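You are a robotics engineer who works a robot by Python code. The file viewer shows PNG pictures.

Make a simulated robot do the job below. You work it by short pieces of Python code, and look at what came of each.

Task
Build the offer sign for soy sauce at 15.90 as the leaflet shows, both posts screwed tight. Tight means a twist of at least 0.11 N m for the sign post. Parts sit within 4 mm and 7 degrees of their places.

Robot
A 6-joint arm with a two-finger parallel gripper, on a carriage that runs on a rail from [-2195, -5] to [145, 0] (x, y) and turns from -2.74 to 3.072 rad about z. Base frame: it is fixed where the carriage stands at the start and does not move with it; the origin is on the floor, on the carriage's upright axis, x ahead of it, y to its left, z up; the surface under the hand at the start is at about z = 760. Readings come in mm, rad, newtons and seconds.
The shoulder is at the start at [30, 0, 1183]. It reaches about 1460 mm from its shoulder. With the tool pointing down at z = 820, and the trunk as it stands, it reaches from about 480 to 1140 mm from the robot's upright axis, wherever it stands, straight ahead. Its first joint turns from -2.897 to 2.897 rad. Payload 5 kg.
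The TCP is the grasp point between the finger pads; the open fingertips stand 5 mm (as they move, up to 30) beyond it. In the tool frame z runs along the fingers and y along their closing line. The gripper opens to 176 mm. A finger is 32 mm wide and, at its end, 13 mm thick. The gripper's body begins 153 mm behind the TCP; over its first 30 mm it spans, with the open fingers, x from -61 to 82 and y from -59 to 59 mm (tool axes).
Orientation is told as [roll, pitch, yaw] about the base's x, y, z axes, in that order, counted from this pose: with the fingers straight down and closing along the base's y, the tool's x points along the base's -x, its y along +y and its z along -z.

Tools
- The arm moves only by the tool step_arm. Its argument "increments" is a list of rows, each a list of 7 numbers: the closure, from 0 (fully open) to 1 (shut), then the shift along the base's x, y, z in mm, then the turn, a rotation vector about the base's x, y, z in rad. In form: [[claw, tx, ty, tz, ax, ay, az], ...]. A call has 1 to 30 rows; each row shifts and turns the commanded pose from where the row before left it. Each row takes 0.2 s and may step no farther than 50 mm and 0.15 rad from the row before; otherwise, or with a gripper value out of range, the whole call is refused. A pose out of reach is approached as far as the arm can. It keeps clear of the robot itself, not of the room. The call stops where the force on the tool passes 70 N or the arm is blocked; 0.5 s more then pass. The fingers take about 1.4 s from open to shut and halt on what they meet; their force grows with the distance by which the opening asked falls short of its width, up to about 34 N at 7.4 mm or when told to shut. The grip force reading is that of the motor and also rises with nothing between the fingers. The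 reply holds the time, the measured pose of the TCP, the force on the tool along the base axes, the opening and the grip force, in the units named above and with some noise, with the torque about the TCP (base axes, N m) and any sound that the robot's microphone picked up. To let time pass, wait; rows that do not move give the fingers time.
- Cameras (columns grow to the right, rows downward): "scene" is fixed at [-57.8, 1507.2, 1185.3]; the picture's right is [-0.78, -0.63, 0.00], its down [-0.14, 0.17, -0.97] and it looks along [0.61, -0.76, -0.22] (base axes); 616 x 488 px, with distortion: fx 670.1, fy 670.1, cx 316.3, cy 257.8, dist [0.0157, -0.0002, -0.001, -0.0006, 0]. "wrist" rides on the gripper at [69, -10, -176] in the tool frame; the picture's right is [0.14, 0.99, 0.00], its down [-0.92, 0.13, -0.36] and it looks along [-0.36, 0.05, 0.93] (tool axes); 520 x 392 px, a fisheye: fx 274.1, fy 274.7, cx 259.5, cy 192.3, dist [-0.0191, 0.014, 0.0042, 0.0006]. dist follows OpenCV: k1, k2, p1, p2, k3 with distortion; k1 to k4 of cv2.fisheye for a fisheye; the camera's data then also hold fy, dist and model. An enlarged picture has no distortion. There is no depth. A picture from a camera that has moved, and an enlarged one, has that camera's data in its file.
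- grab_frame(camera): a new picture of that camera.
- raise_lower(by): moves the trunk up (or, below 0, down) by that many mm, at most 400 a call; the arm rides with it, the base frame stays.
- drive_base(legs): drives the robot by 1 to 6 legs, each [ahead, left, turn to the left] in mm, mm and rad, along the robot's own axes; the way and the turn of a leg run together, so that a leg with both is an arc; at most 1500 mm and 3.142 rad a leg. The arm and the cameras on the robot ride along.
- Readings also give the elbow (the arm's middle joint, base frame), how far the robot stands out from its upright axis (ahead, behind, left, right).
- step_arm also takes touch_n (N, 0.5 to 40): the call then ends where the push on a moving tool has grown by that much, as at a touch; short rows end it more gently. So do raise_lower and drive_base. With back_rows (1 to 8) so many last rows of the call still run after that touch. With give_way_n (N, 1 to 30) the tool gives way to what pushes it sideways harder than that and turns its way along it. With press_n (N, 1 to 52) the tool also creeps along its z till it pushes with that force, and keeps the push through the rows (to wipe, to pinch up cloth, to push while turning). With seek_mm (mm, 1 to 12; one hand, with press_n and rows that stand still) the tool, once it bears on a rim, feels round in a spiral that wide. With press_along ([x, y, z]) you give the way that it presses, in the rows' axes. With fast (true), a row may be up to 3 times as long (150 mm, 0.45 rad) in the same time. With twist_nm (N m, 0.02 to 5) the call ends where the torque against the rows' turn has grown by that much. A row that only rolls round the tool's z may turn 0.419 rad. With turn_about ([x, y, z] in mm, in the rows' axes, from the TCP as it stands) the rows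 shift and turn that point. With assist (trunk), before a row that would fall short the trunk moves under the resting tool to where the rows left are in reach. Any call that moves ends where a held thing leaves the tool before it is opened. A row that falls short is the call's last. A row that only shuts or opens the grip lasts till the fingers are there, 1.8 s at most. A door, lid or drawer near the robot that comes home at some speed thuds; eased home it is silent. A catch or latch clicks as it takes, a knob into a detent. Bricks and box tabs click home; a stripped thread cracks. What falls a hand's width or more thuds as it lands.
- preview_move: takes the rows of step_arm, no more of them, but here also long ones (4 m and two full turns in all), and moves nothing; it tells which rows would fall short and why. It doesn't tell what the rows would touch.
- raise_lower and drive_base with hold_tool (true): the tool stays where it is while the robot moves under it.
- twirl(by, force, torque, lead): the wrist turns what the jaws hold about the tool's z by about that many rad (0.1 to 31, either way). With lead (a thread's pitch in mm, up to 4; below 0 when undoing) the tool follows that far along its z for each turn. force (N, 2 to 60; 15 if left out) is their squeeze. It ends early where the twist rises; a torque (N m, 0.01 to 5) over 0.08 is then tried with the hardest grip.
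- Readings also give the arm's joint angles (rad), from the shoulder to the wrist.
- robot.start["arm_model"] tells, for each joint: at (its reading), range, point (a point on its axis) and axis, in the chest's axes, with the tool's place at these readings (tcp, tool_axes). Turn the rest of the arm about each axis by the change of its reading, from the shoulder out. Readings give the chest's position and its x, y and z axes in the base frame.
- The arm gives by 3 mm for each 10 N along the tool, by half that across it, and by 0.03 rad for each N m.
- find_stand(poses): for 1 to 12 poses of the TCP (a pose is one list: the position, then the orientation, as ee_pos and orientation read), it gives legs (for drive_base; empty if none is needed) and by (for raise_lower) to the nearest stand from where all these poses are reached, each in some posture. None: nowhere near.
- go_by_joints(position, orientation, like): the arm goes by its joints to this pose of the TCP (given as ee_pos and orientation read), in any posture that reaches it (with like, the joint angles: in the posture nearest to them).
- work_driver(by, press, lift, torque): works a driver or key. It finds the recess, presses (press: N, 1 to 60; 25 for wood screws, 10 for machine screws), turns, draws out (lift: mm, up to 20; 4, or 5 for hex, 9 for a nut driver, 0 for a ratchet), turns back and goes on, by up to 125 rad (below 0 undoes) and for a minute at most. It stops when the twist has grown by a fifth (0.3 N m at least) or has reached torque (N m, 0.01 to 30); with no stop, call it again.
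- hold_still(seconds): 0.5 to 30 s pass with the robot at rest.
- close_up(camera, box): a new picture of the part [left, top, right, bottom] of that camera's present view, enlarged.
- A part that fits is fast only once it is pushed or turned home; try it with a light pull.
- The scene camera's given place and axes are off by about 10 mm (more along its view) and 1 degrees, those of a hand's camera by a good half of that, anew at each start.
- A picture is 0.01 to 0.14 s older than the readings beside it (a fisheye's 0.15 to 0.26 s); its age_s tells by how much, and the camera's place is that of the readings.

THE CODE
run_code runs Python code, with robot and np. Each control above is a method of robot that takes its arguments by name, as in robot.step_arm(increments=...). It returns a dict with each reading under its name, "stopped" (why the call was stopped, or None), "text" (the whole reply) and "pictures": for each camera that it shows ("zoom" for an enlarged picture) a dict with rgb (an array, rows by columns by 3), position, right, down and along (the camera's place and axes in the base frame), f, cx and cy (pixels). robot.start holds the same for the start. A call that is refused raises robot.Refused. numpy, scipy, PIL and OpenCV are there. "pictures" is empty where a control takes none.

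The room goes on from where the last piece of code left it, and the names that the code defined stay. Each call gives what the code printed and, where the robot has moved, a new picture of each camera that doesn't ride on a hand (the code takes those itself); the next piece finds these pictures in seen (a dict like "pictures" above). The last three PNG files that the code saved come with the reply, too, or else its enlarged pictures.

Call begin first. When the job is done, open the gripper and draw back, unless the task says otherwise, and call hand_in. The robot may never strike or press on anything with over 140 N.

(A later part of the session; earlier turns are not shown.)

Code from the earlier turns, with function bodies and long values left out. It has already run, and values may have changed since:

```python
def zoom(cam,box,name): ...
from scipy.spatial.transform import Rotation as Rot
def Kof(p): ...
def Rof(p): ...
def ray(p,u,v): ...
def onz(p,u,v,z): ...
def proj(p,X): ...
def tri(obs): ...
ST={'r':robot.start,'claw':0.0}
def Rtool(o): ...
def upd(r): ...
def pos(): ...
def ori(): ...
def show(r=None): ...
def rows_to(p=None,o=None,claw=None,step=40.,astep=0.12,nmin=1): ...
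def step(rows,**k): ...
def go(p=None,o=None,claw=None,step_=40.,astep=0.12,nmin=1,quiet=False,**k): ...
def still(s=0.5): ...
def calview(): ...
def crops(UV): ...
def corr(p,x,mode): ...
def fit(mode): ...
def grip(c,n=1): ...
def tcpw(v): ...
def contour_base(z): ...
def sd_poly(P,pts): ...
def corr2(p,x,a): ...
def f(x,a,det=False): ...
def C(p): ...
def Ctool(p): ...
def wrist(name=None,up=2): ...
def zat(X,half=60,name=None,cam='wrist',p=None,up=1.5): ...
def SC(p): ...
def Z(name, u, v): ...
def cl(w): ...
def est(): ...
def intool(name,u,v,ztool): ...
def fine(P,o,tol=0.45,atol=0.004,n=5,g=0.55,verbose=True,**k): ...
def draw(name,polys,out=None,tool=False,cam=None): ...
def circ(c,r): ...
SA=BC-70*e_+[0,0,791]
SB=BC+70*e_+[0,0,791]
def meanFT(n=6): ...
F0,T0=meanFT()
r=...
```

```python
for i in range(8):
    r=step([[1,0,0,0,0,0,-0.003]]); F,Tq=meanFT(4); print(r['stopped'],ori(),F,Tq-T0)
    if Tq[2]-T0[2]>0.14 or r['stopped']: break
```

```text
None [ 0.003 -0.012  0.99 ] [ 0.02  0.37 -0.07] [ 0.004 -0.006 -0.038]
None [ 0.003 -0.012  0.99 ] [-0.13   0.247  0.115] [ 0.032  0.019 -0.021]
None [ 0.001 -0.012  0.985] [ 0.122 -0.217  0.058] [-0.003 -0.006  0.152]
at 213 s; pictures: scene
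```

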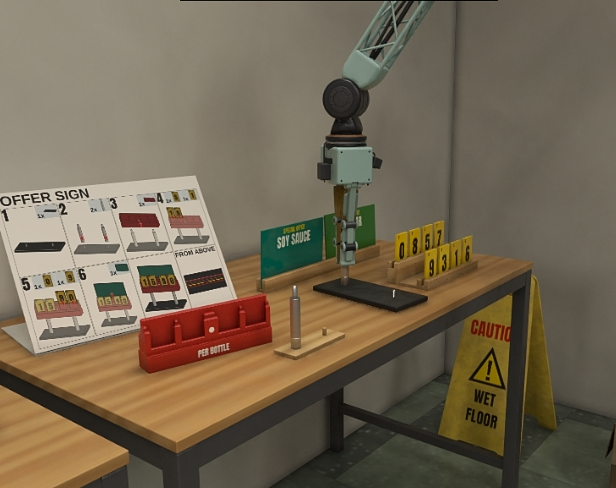

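```python
grip(cl(50)); show()
go(pos()+[0,0,100],None,step_=25)
PB=np.array([664.6,671.6,0])
go(PB+[0,0,960],[0,0,0]); go(PB+[0,0,915],[0,0,0]); still(); print(fine(PB+[0,0,915],[0,0,0],n=2))
z=zat(PB+[0,0,870],50,'p5'); draw('p5',[circ(PB+[0,0,881.3],3),circ(PB+[0,0,859.2],9)])
```

```text
t 213.6 pos [822.5, 316.1, 850.0] ori [0.001, -0.012, 0.985] F [0.0, -0.1, 0.2] T [0.03, 0.01, 0.01] w 49.3 gf 0.0 stop None
t 214.8 pos [822.5, 316.1, 949.7] ori [0.002, -0.014, 0.985] F [0.3, 0.9, -0.9] T [-0.04, 0.0, -0.02] w 49.3 gf 0.1 stop None
t 217.2 pos [663.1, 672.7, 961.3] ori [-0.014, 0.001, -0.004] F [-0.4, -0.4, -0.2] T [-0.02, -0.02, 0.0] w 49.3 gf 0.0 stop None
t 218.0 pos [664.6, 670.5, 914.9] ori [0.009, 0.001, -0.001] F [0.8, 0.1, 0.8] T [0.05, -0.01, -0.01] w 49.3 gf 0.0 stop None
  err [-0.299  1.223  0.821] [-0.011 -0.001  0.001]
  err [-0.365  1.162  0.759] [-0.011 -0.001  0.001]
(array([666.537, 670.416, 914.592]), array([0.004, 0.   , 0.004]))
at 220 s; pictures: scene, p5.png
```

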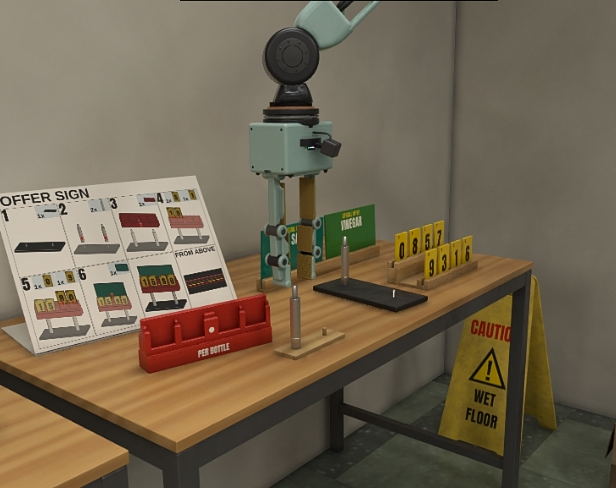

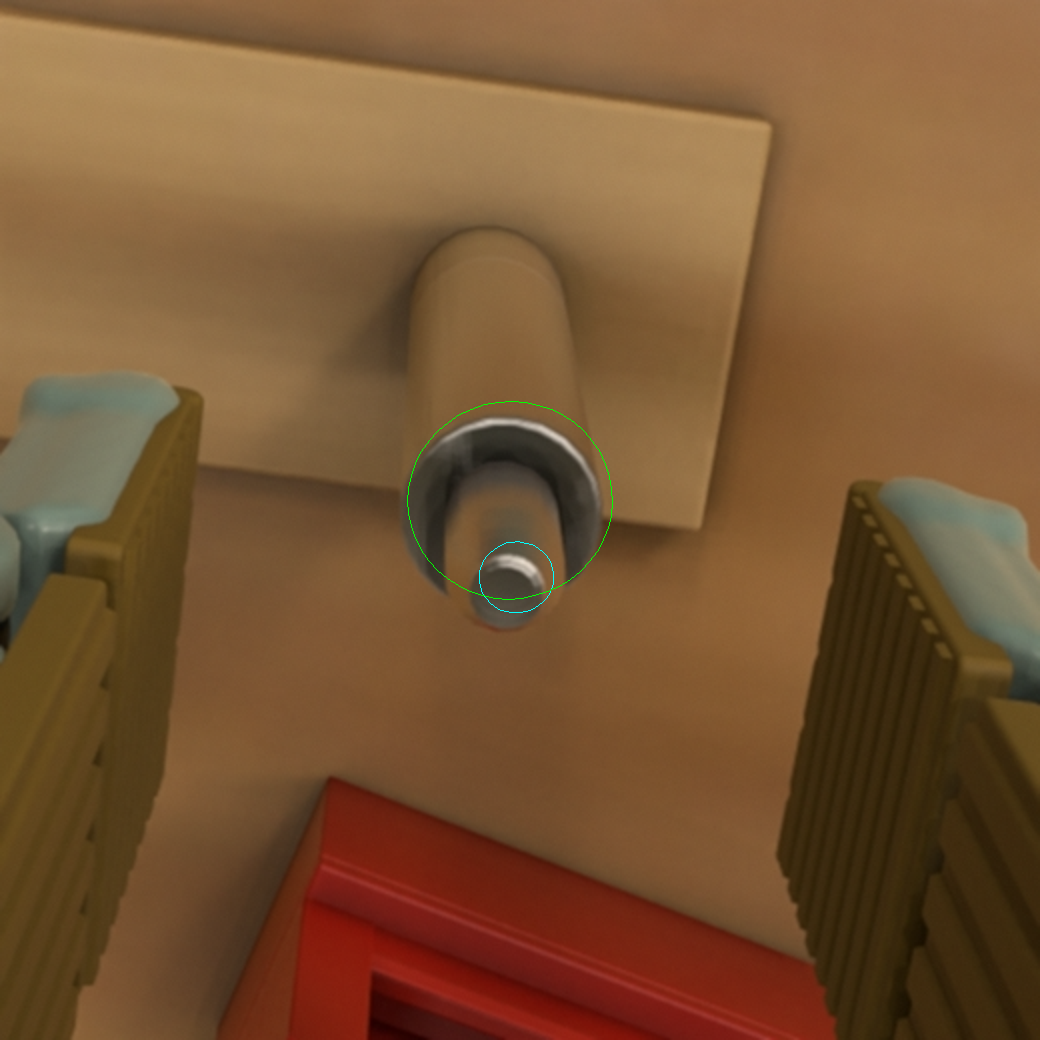

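```python
print(onz(*Z('p5',507,592),881.3),onz(*Z('p5',502,516),859.2))
go([665.3,671.3,846],[0,0,0],step_=15,touch_n=6); still(); print(est())
z=zat(PB+[0,0,860],50,'p5')
dz=859.2-est()[0][2]
draw('p5',[circ([0,0,-dz-22.1],3),circ([0,0,-dz],9)],tool=True)
```

```text
[665.913 671.025 881.3  ] [665.99  671.083 859.2  ]
t 223.7 pos [664.9, 671.8, 845.9] ori [0.004, 0.0, 0.004] F [0.6, 0.5, 0.2] T [0.01, 0.01, -0.01] w 49.3 gf 0.0 stop None
(array([664.371, 672.528, 846.037]), array([0.004, 0.001, 0.004]))
at 224 s; pictures: scene, p5.png
```

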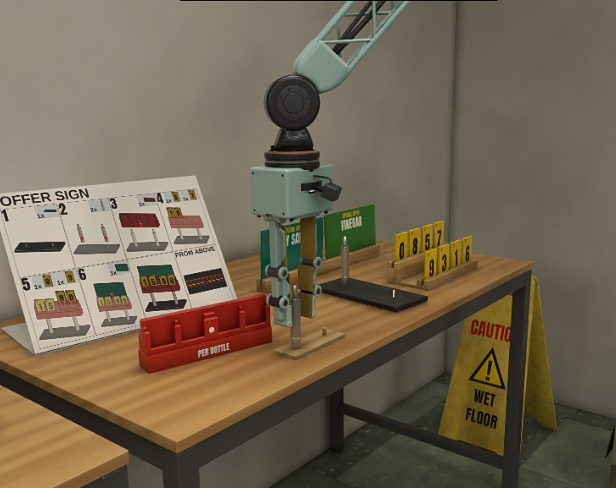

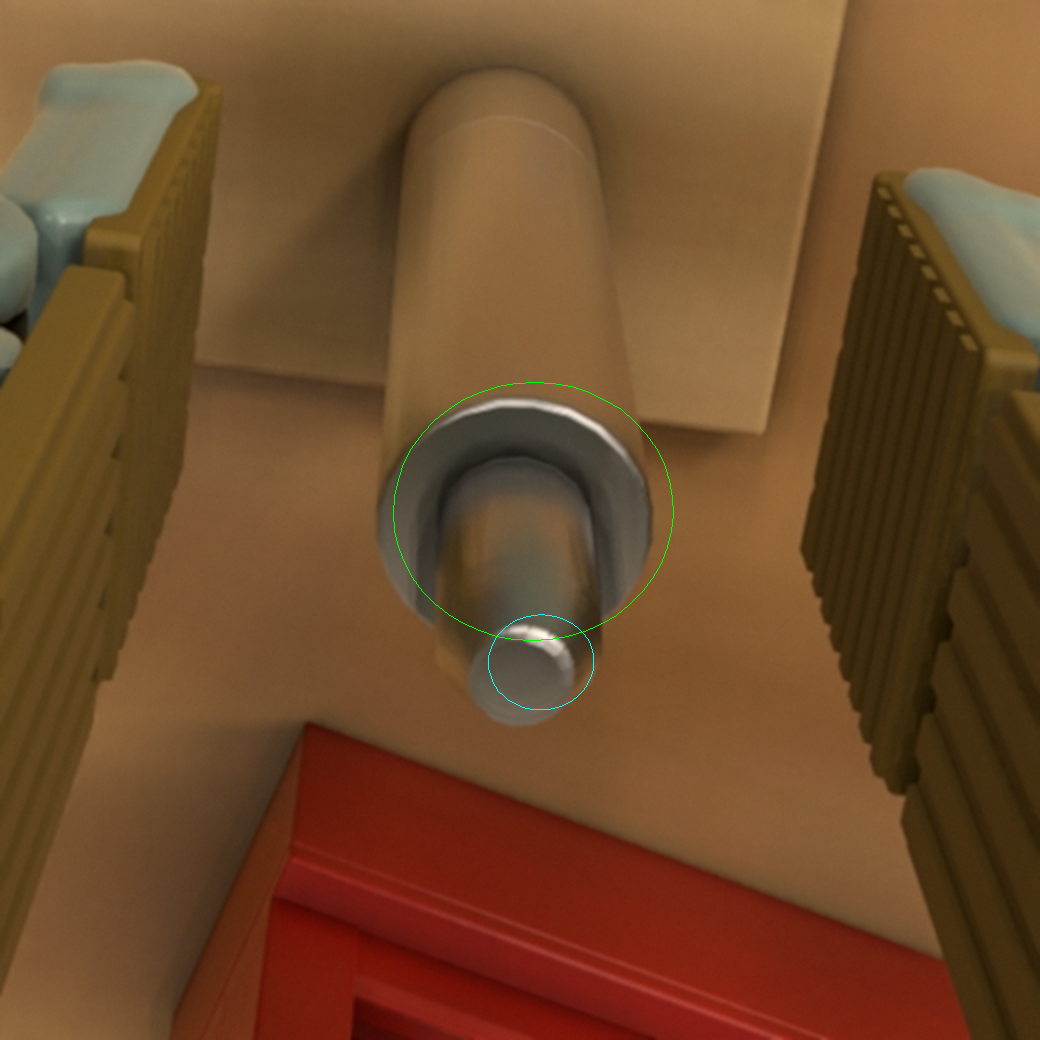

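```python
print(intool('p5',515,525,-dz),intool('p5',521,675,-dz-22.1))
step([[ST['claw'],0.8,-0.8,0,-0.002,0,-0.002]]); still(); print(est())
z=zat(PB+[0,0,860],50,'p5')
dz=859.2-est()[0][2]
draw('p5',[circ([0,0,-dz-22.1],3),circ([0,0,-dz],9)],tool=True)
```

```text
[ -0.941  -1.064 -13.163] [ -0.928  -1.018 -35.263]
(array([664.618, 672.464, 845.848]), array([-0.003, -0.003, -0.005]))
at 225 s; pictures: scene, p5.png
```

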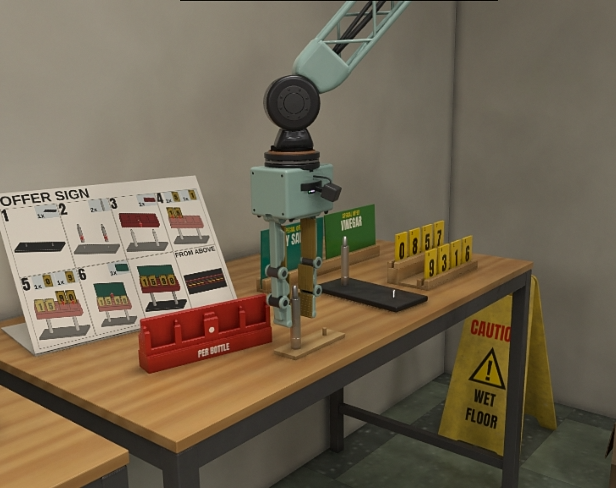

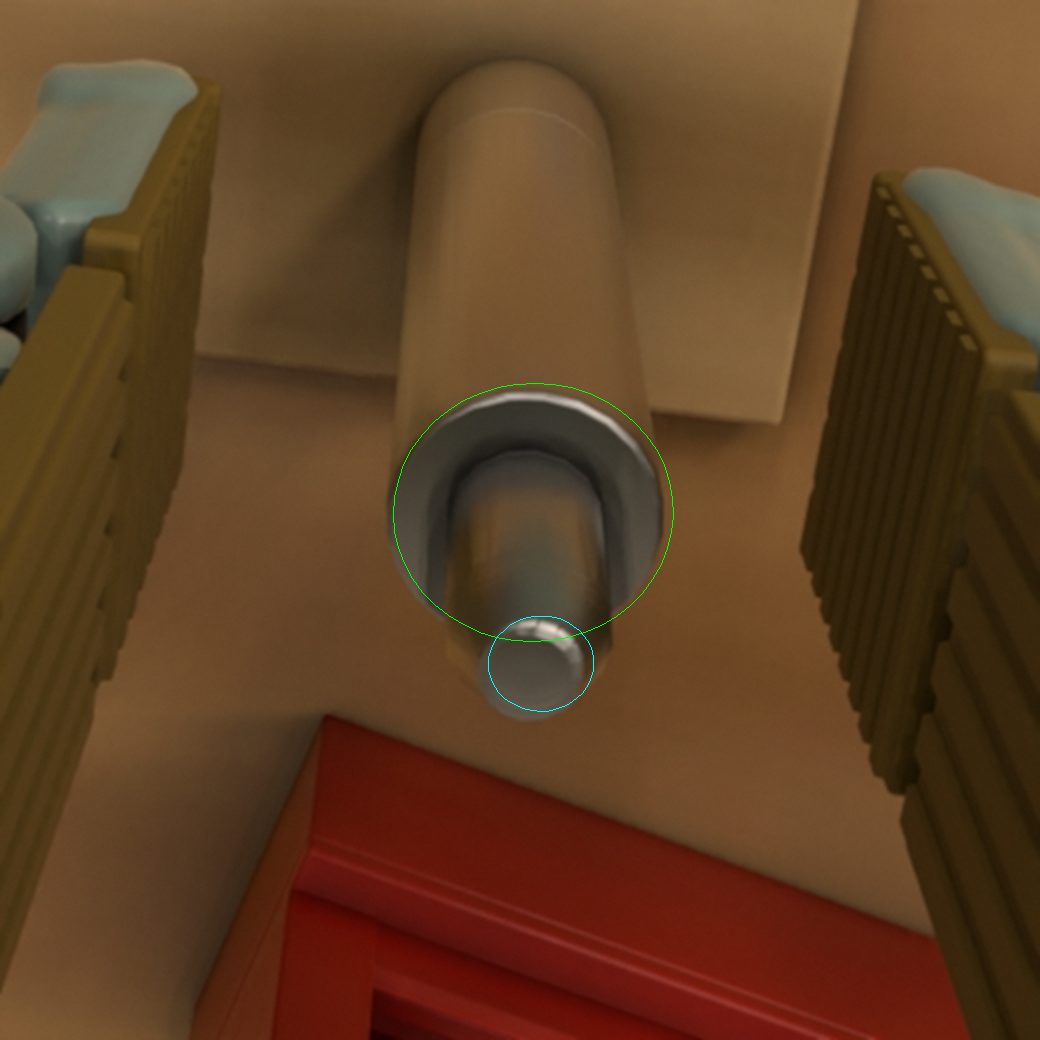

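```python
grip(cl(24)); grip(1.0); still(); show()
r=step([[1,0,0,4,0,0,0]]*8,touch_n=8); show()
assert not r['stopped']
step([[1,0,0,20,0,0,0]]*4)
go([SA[0],SA[1],955],[0,0,0]); go([SA[0],SA[1],915],[0,0,0]); still(); print(fine([SA[0],SA[1],915],[0,0,0],n=3))
z=zat(tcpw([0,0,60]),50,'p7')
e,eo=est(); Rt=Rtool(eo)
draw('p7',[circ(SA,3.2),circ([0,0,78],9)@Rt.T+e,circ([0,0,-13],9)@Rt.T+e])
zat(SA+[0,0,25],52,'s1',cam='scene')
```

```text
t 226.7 pos [665.1, 672.9, 844.9] ori [-0.003, -0.001, -0.006] F [0.3, 0.0, 0.8] T [0.04, -0.01, 0.02] w 17.9 gf 33.8 stop None
t 228.7 pos [663.8, 671.6, 878.1] ori [-0.007, 0.001, -0.006] F [0.7, -0.3, -0.8] T [0.0, 0.03, 0.0] w 17.9 gf 33.3 stop None
t 232.5 pos [683.4, 327.9, 954.0] ori [0.001, 0.0, 0.003] F [-1.0, 0.5, -1.0] T [-0.04, 0.0, -0.01] w 17.9 gf 33.7 stop None
t 233.3 pos [681.9, 330.9, 915.6] ori [0.001, -0.001, 0.003] F [0.1, 0.8, -1.4] T [-0.05, 0.05, 0.01] w 17.9 gf 33.8 stop None
  err [ 0.816 -1.343 -0.787] [-0.001  0.    -0.003]
  err [-0.516 -0.561 -0.5  ] [-0.002 -0.     0.006]
  err [-0.318 -0.417 -0.392] [-0.001  0.    -0.004]
(array([683.102, 330.499, 915.451]), array([ 0.001, -0.   ,  0.004]))
at 237 s; pictures: scene, p7.png, s1.png
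```

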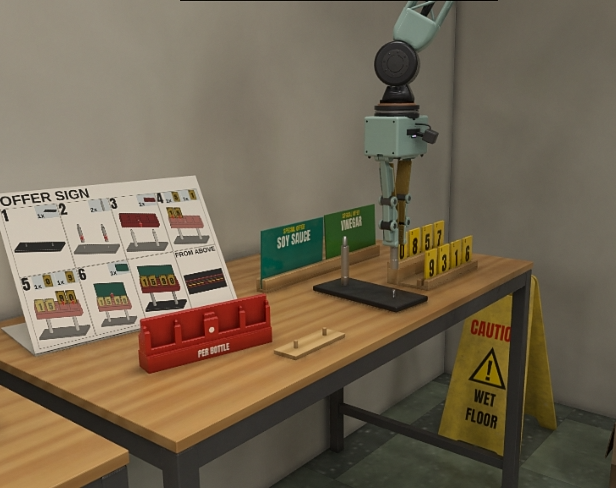

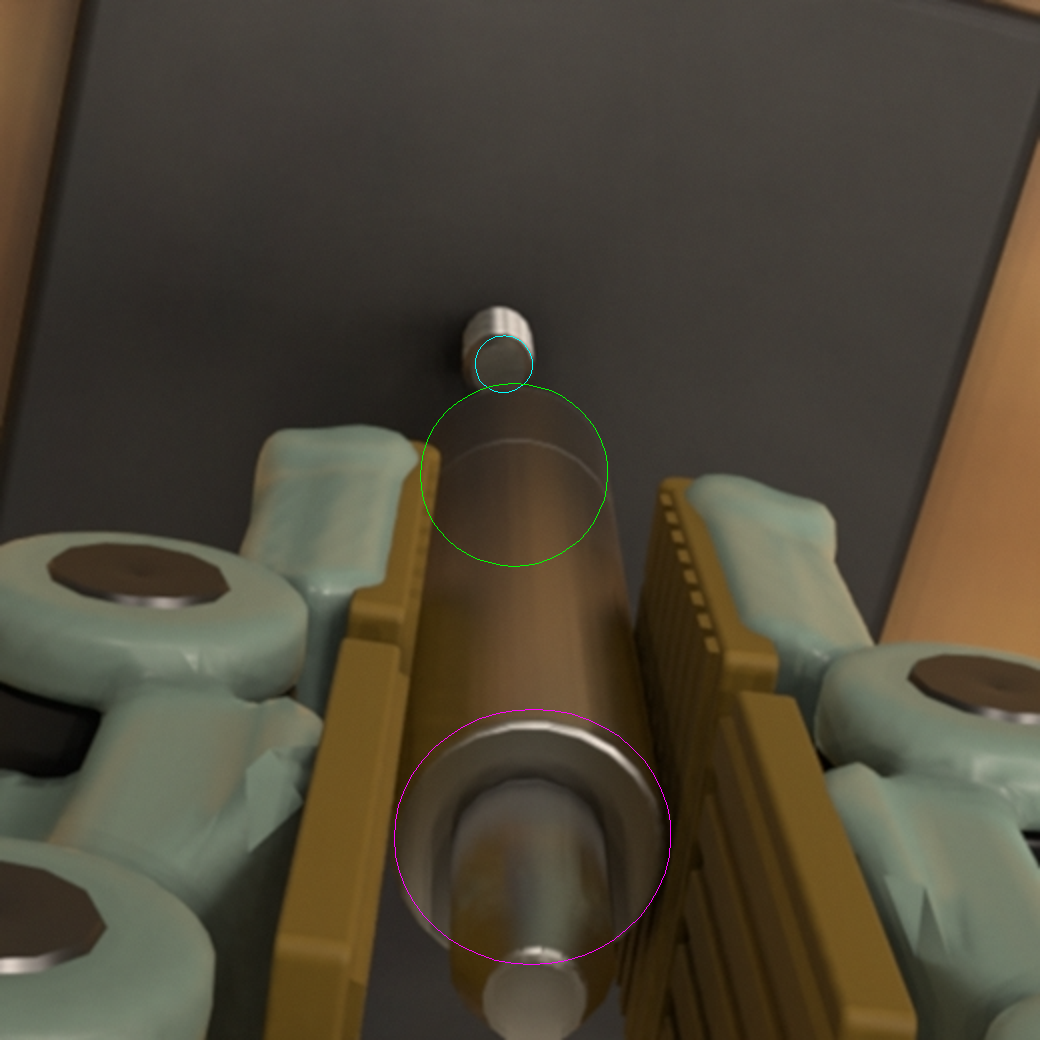

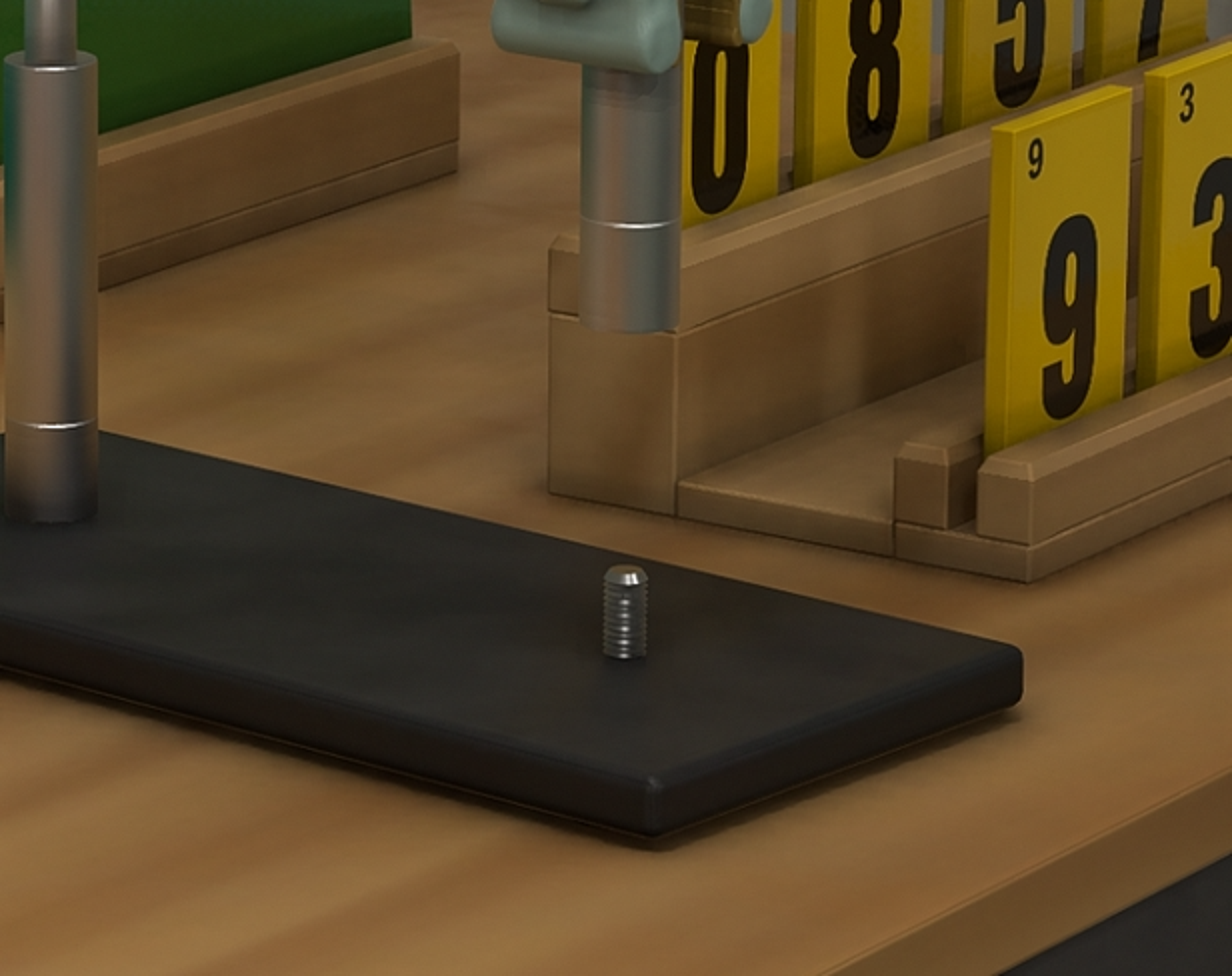

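```python
go([SA[0]+0.2,SA[1]-0.3,876],[0,0,0],step_=10); still(); print(fine([SA[0]+0.2,SA[1]-0.3,876],[0,0,0],n=2))
r=step([[1,0,0,-0.9,0,0,0]]*26,touch_n=3.5); show(); print(est())
zat(SA+[0,0,15],52,'s1',cam='scene')
z=zat(tcpw([0,0,60]),50,'p7')
```

```text
t 237.8 pos [682.3, 329.7, 874.7] ori [0.003, -0.001, -0.006] F [-0.9, -0.1, -0.2] T [0.01, 0.03, -0.02] w 17.9 gf 33.4 stop None
  err [ 1.079 -0.041  0.97 ] [-0.002  0.001  0.005]
  err [ 1.083 -0.041  0.971] [-0.002  0.001  0.005]
(array([683.214, 330.149, 876.306]), array([ 0.002, -0.   , -0.006]))
t 244.9 pos [684.1, 329.8, 856.5] ori [0.002, -0.001, -0.006] F [-1.7, 0.3, 0.1] T [-0.03, 0.06, -0.02] w 17.9 gf 33.4 stop stopped in row 22: the force on the tool changed by as much as was asked; the commanded pose now lies on the row's line, as far along as the tool got
(array([683.546, 329.838, 856.624]), array([ 0.002, -0.001, -0.005]))
at 245 s; pictures: scene, s1.png, p7.png
```

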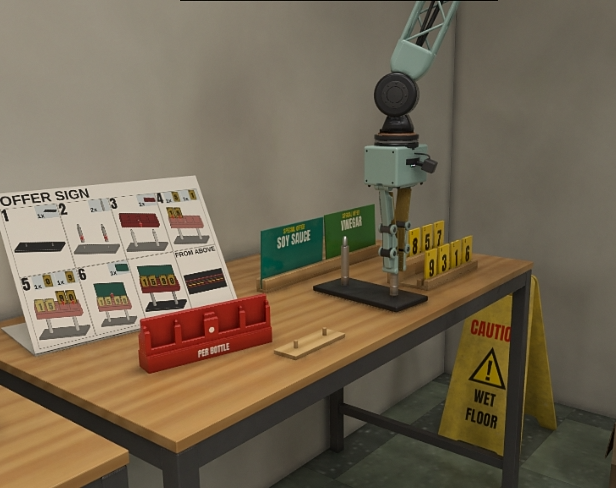

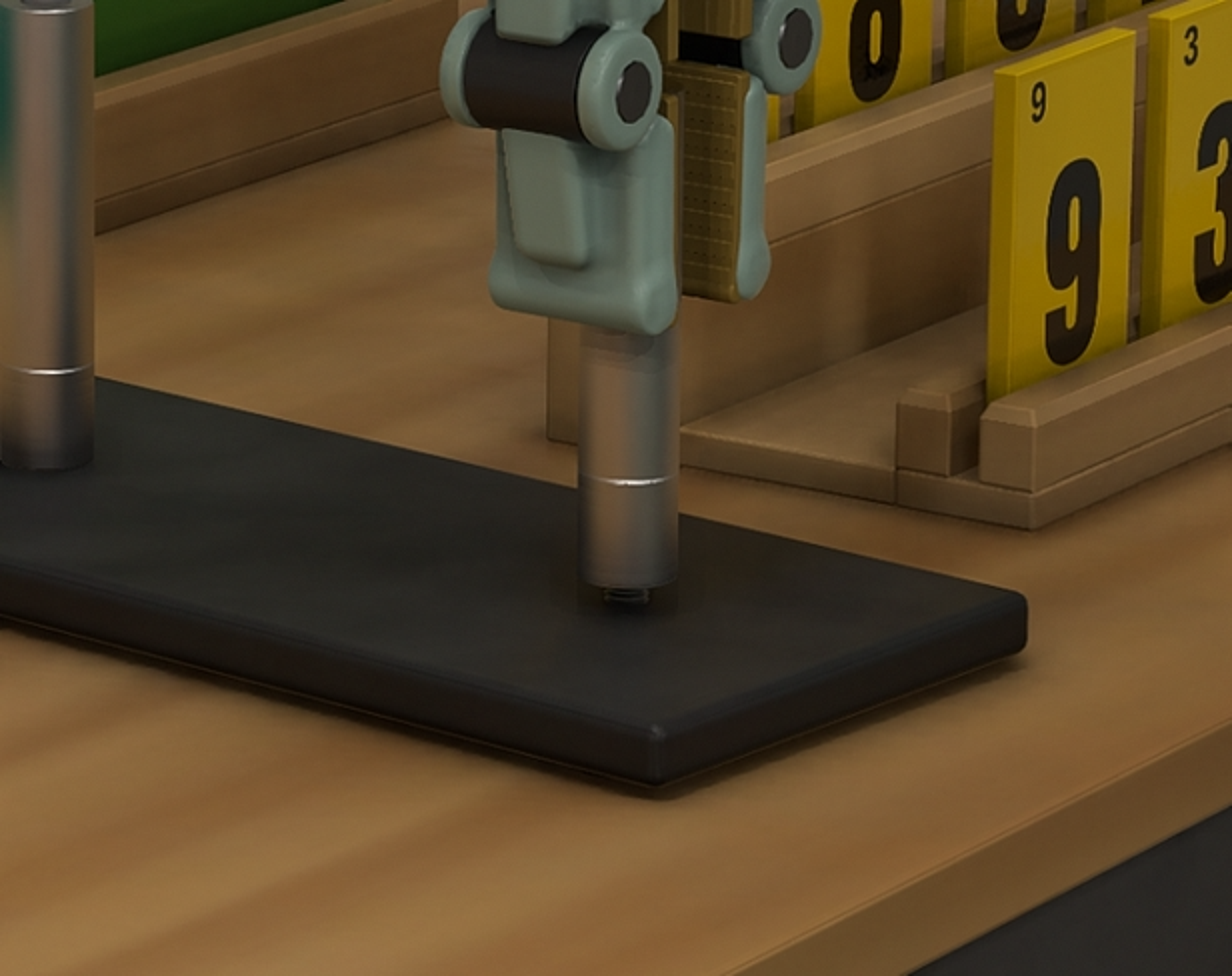

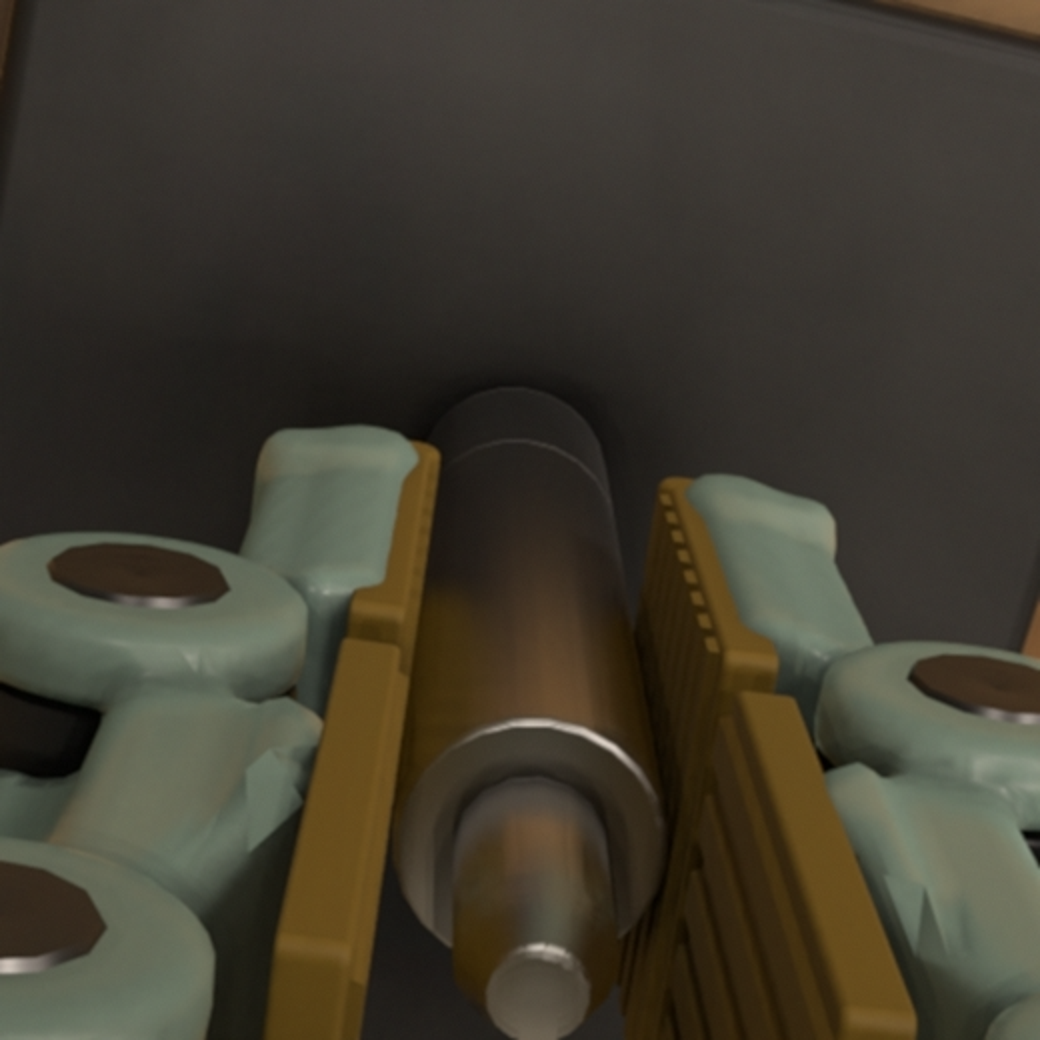

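```python
r=step([[1,-0.1,0,-0.4,0,0,0]]*5,touch_n=3); show()
r=upd(robot.twirl(by=6.3,force=15,torque=0.16,lead=1.25)); show(); print(r['text'].split('\n')[-3:])
zat(SA+[0,0,15],52,'s1',cam='scene')
if not r['stopped']:
    r=upd(robot.twirl(by=25,force=15,torque=0.16,lead=1.25)); show(); print(r['text'].split('\n')[-3:])
zat(SA+[0,0,15],52,'s2',cam='scene')
```

```text
t 246.4 pos [684.0, 329.8, 856.5] ori [0.002, -0.001, -0.006] F [-0.5, -0.1, 0.7] T [-0.01, 0.0, -0.01] w 17.9 gf 33.7 stop stopped in row 5: the force on the tool changed by as much as was asked; the commanded pose now lies on the row's line, as far along as the tool got
t 270.6 pos [684.3, 330.6, 855.7] ori [-0.007, -0.004, -0.017] F [-0.4, 0.1, 0.5] T [0.01, 0.01, 0.01] w 27.7 gf 0.1 stop None
['chest axes: [[1.0, 0.0, 0.0], [0.0, 1.0, 0.0], [0.0, 0.0, 1.0]]', 'fingers rolled: 6.301', 'strokes: 4']
t 340.2 pos [682.4, 329.1, 851.3] ori [-0.01, -0.005, 0.989] F [-0.6, 0.4, -0.7] T [0.03, 0.0, 0.01] w 27.7 gf 0.1 stop the twist at the wrist rose to the torque asked for
['fingers rolled: 18.78', 'strokes: 9', 'stopped: the twist at the wrist rose to the torque asked for']
at 340 s; pictures: scene, s1.png, s2.png
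```

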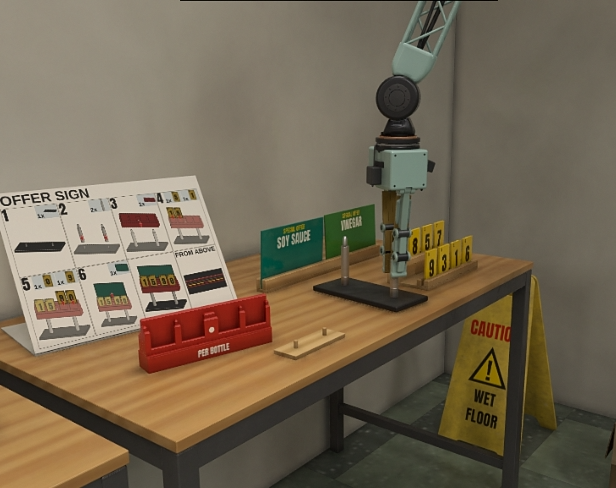

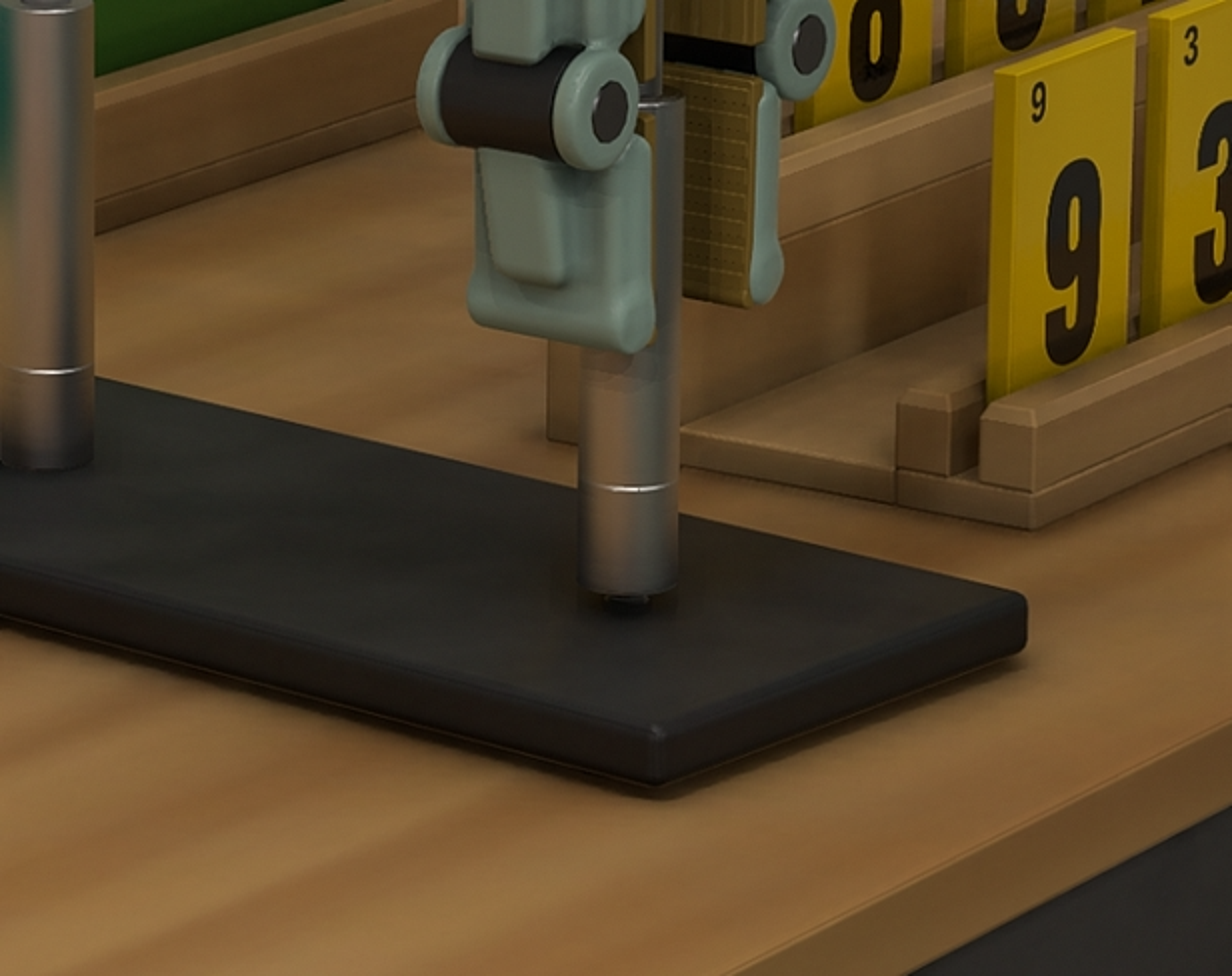

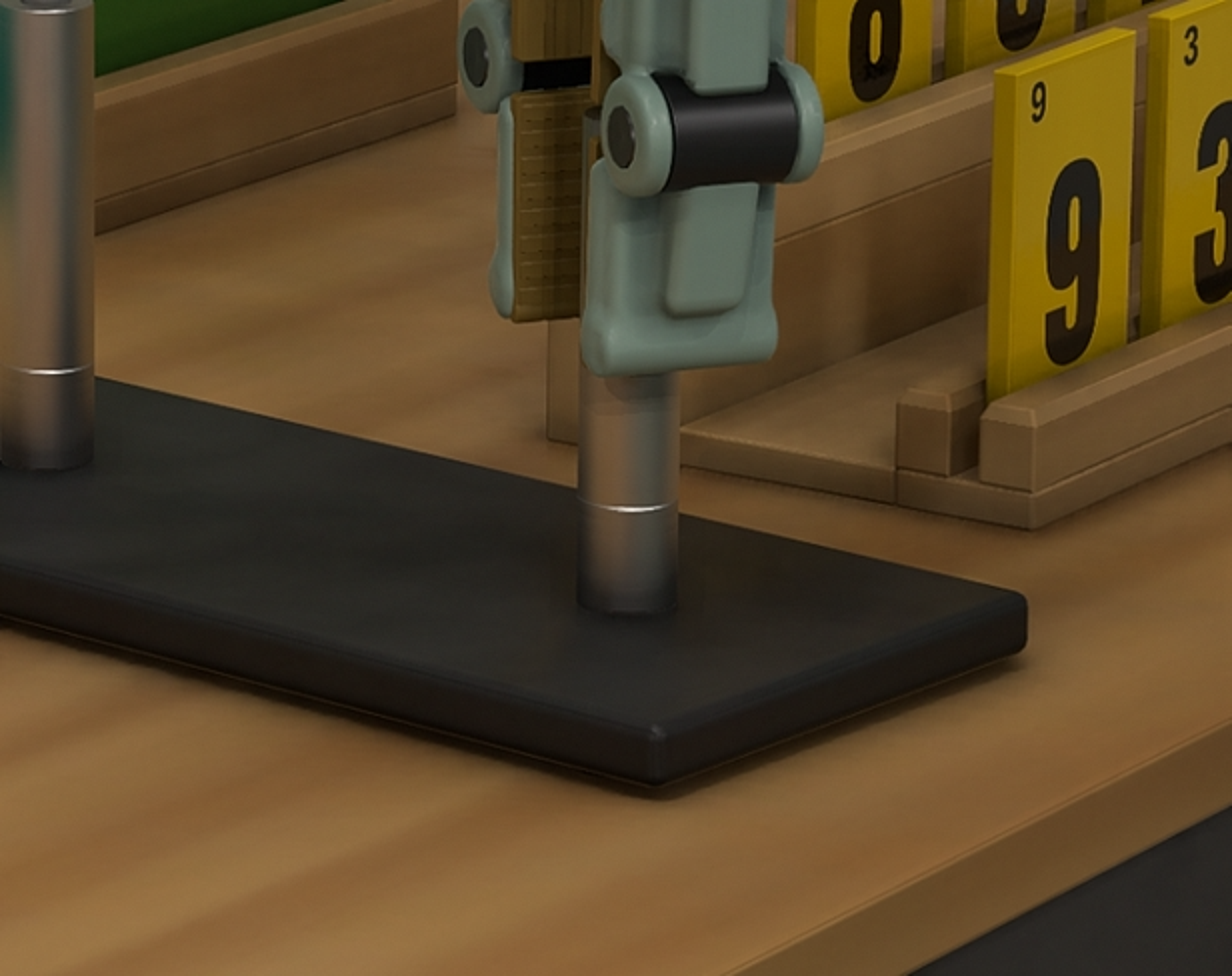

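```python
F00,T00=meanFT(4); print(F00,T00)
grip(1.0); show(); F0,T0=meanFT(); print(F0,T0)
for i in range(14):
    r=step([[1,0,0,0,0,0,-0.003]]); F,Tq=meanFT(4); print(r['stopped'],ori(),F,Tq-T00)
    if Tq[2]-T00[2]>0.135 or r['stopped']: break
print(meanFT(6)[1]-T00)
```

```text
[ 0.045 -0.08  -0.305] [-0.002 -0.005 -0.01 ]
t 342.8 pos [682.4, 329.1, 851.2] ori [-0.01, -0.005, 0.989] F [-0.1, 0.2, -0.2] T [0.0, -0.01, -0.07] w 18.0 gf 33.7 stop None
[0.108 0.098 0.058] [ 0.005 -0.015 -0.05 ]
None [-0.01  -0.005  0.989] [0.072 0.095 0.028] [ 0.012  0.015 -0.013]
None [-0.01  -0.005  0.989] [-0.062  0.05   0.002] [-0.013 -0.022 -0.018]
None [-0.01  -0.005  0.989] [-0.013  0.027  0.01 ] [ 0.002 -0.018 -0.018]
None [-0.011 -0.006  0.985] [-0.203  0.165  0.168] [0.002 0.005 0.153]
[-0.004 -0.005  0.145]
at 358 s; pictures: scene
```

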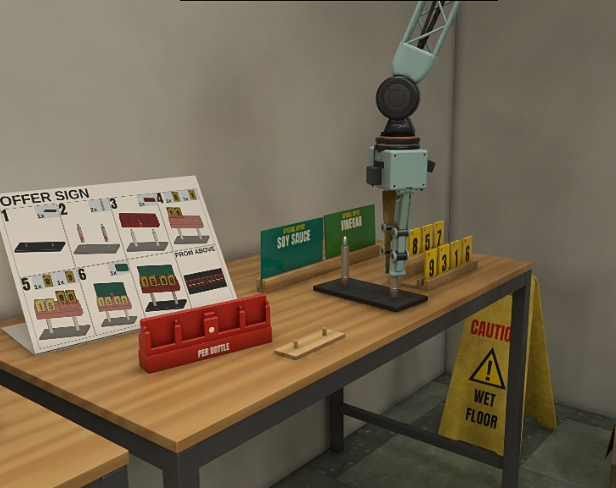

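```python
grip(cl(50)); go(pos()+[0,0,120],None,step_=25)
go([720,600,970],[0,0,1.34],claw=cl(130))
go([765,790,950],[0,0,1.34]); still(); wrist('w4'); zat([765,775,800],110,'r2')
go([760,860,930],[0,0,1.34]); still(); zat([765,790,800],130,'r3')
```

```text
t 360.5 pos [681.6, 331.3, 972.4] ori [-0.012, -0.004, 0.985] F [-0.2, 0.5, 0.1] T [0.05, -0.04, -0.01] w 49.5 gf 0.1 stop None
t 362.4 pos [724.3, 600.1, 970.1] ori [0.004, 0.006, 1.34] F [0.6, -0.2, -1.2] T [0.07, -0.02, 0.02] w 130.1 gf 0.1 stop None
t 364.5 pos [760.7, 789.4, 950.6] ori [-0.003, -0.011, 1.339] F [0.3, 0.2, 0.3] T [0.01, 0.03, -0.01] w 130.1 gf 0.0 stop None
t 366.3 pos [760.8, 849.3, 933.8] ori [-0.003, -0.001, 1.34] F [0.7, 0.4, 0.7] T [-0.04, 0.0, -0.02] w 130.1 gf 0.0 stop None
at 367 s; pictures: scene, w4.png, r2.png, r3.png
```

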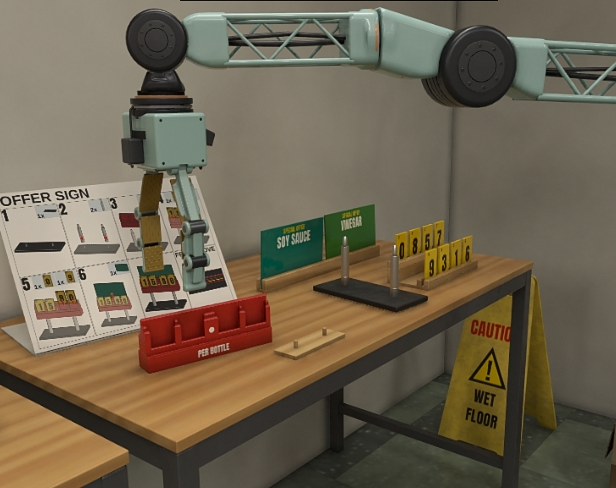

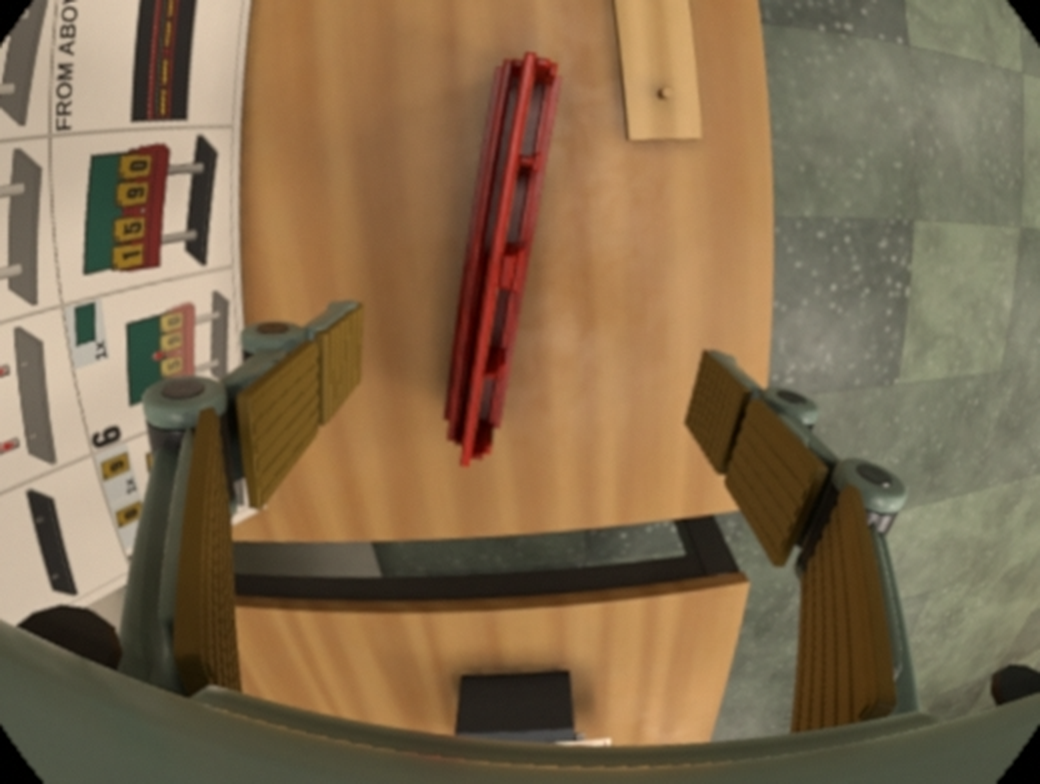

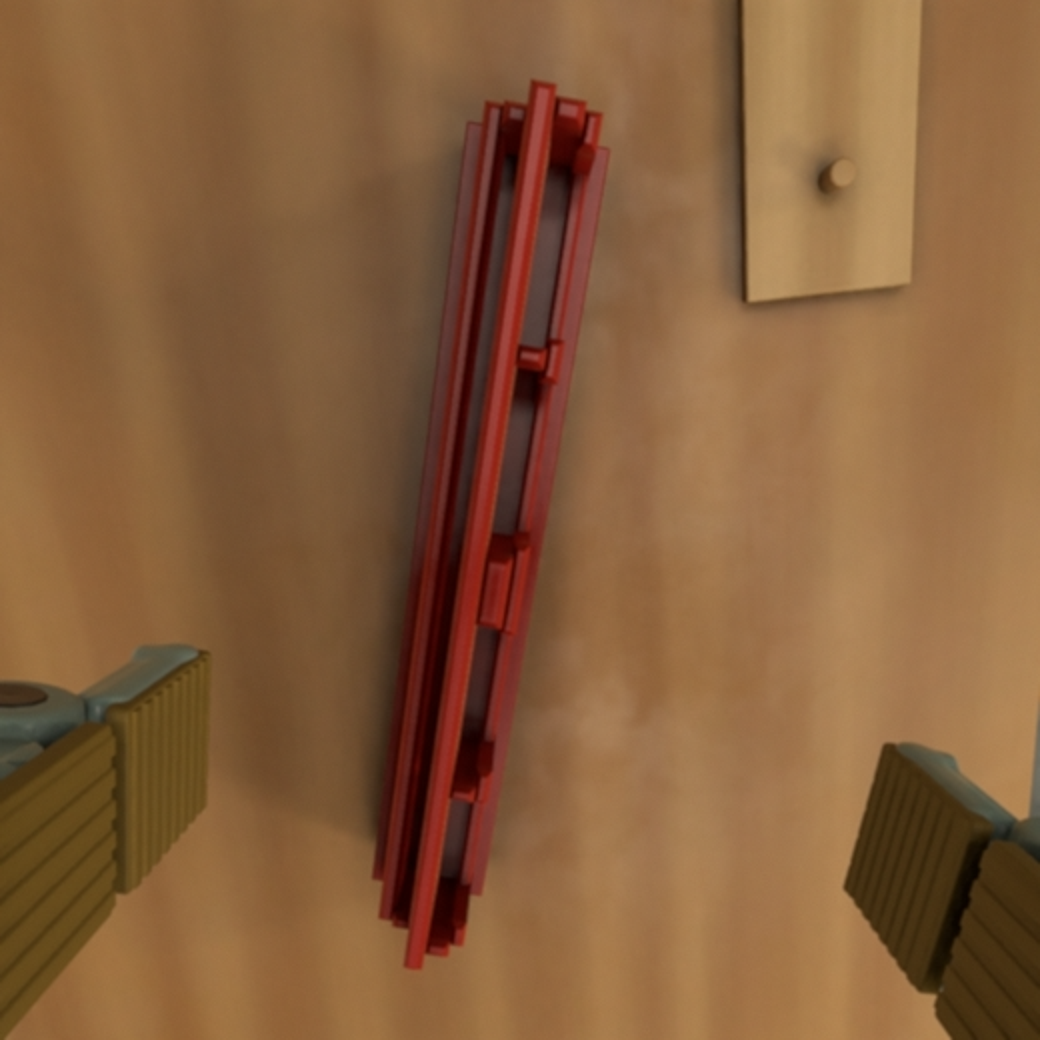

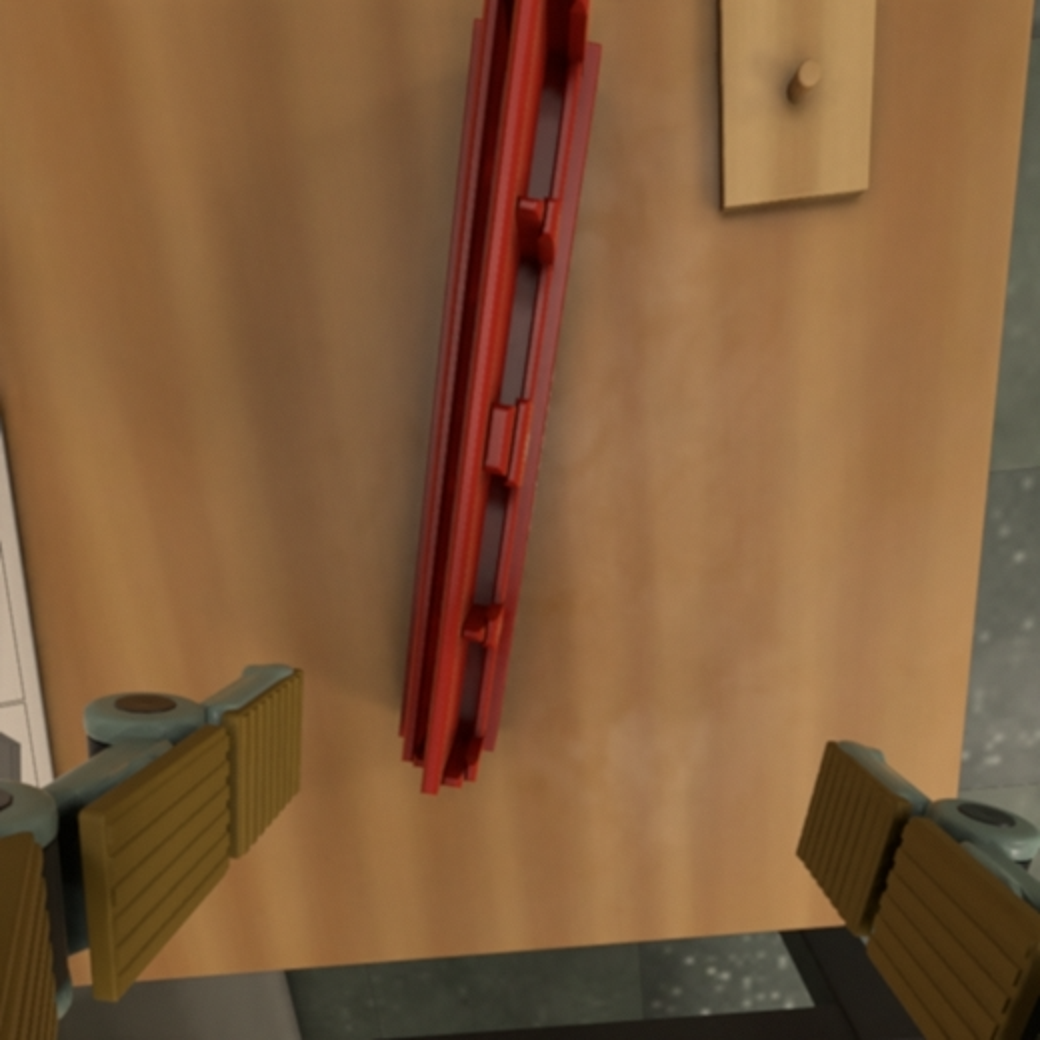

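```python
go([745,690,930],[0,0,1.34]); still(); zat([750,665,800],45,'r4')
def oyaw(yaw,tilt,roll=0):
    # tilt>0 swings the fingers toward the side away from the camera
    return Rot.from_matrix((Rot.from_euler('z',yaw)*Rot.from_euler('y',-tilt)*Rot.from_euler('x',roll)).as_matrix()).as_euler('xyz')
go([725,570,900],oyaw(1.34,0.5)); still(); zat([750,665,800],45,'r5'); zat([765,745,800],90,'r6')
```

```text
t 368.5 pos [745.5, 691.0, 928.9] ori [0.003, -0.006, 1.339] F [0.7, 0.2, 0.4] T [0.01, 0.05, -0.02] w 130.1 gf 0.1 stop None
t 371.2 pos [724.5, 573.4, 900.4] ori [-0.002, -0.495, 1.338] F [-0.7, 0.2, -0.8] T [0.02, -0.05, 0.01] w 130.1 gf 0.0 stop None
at 372 s; pictures: scene, r4.png, r5.png, r6.png
```

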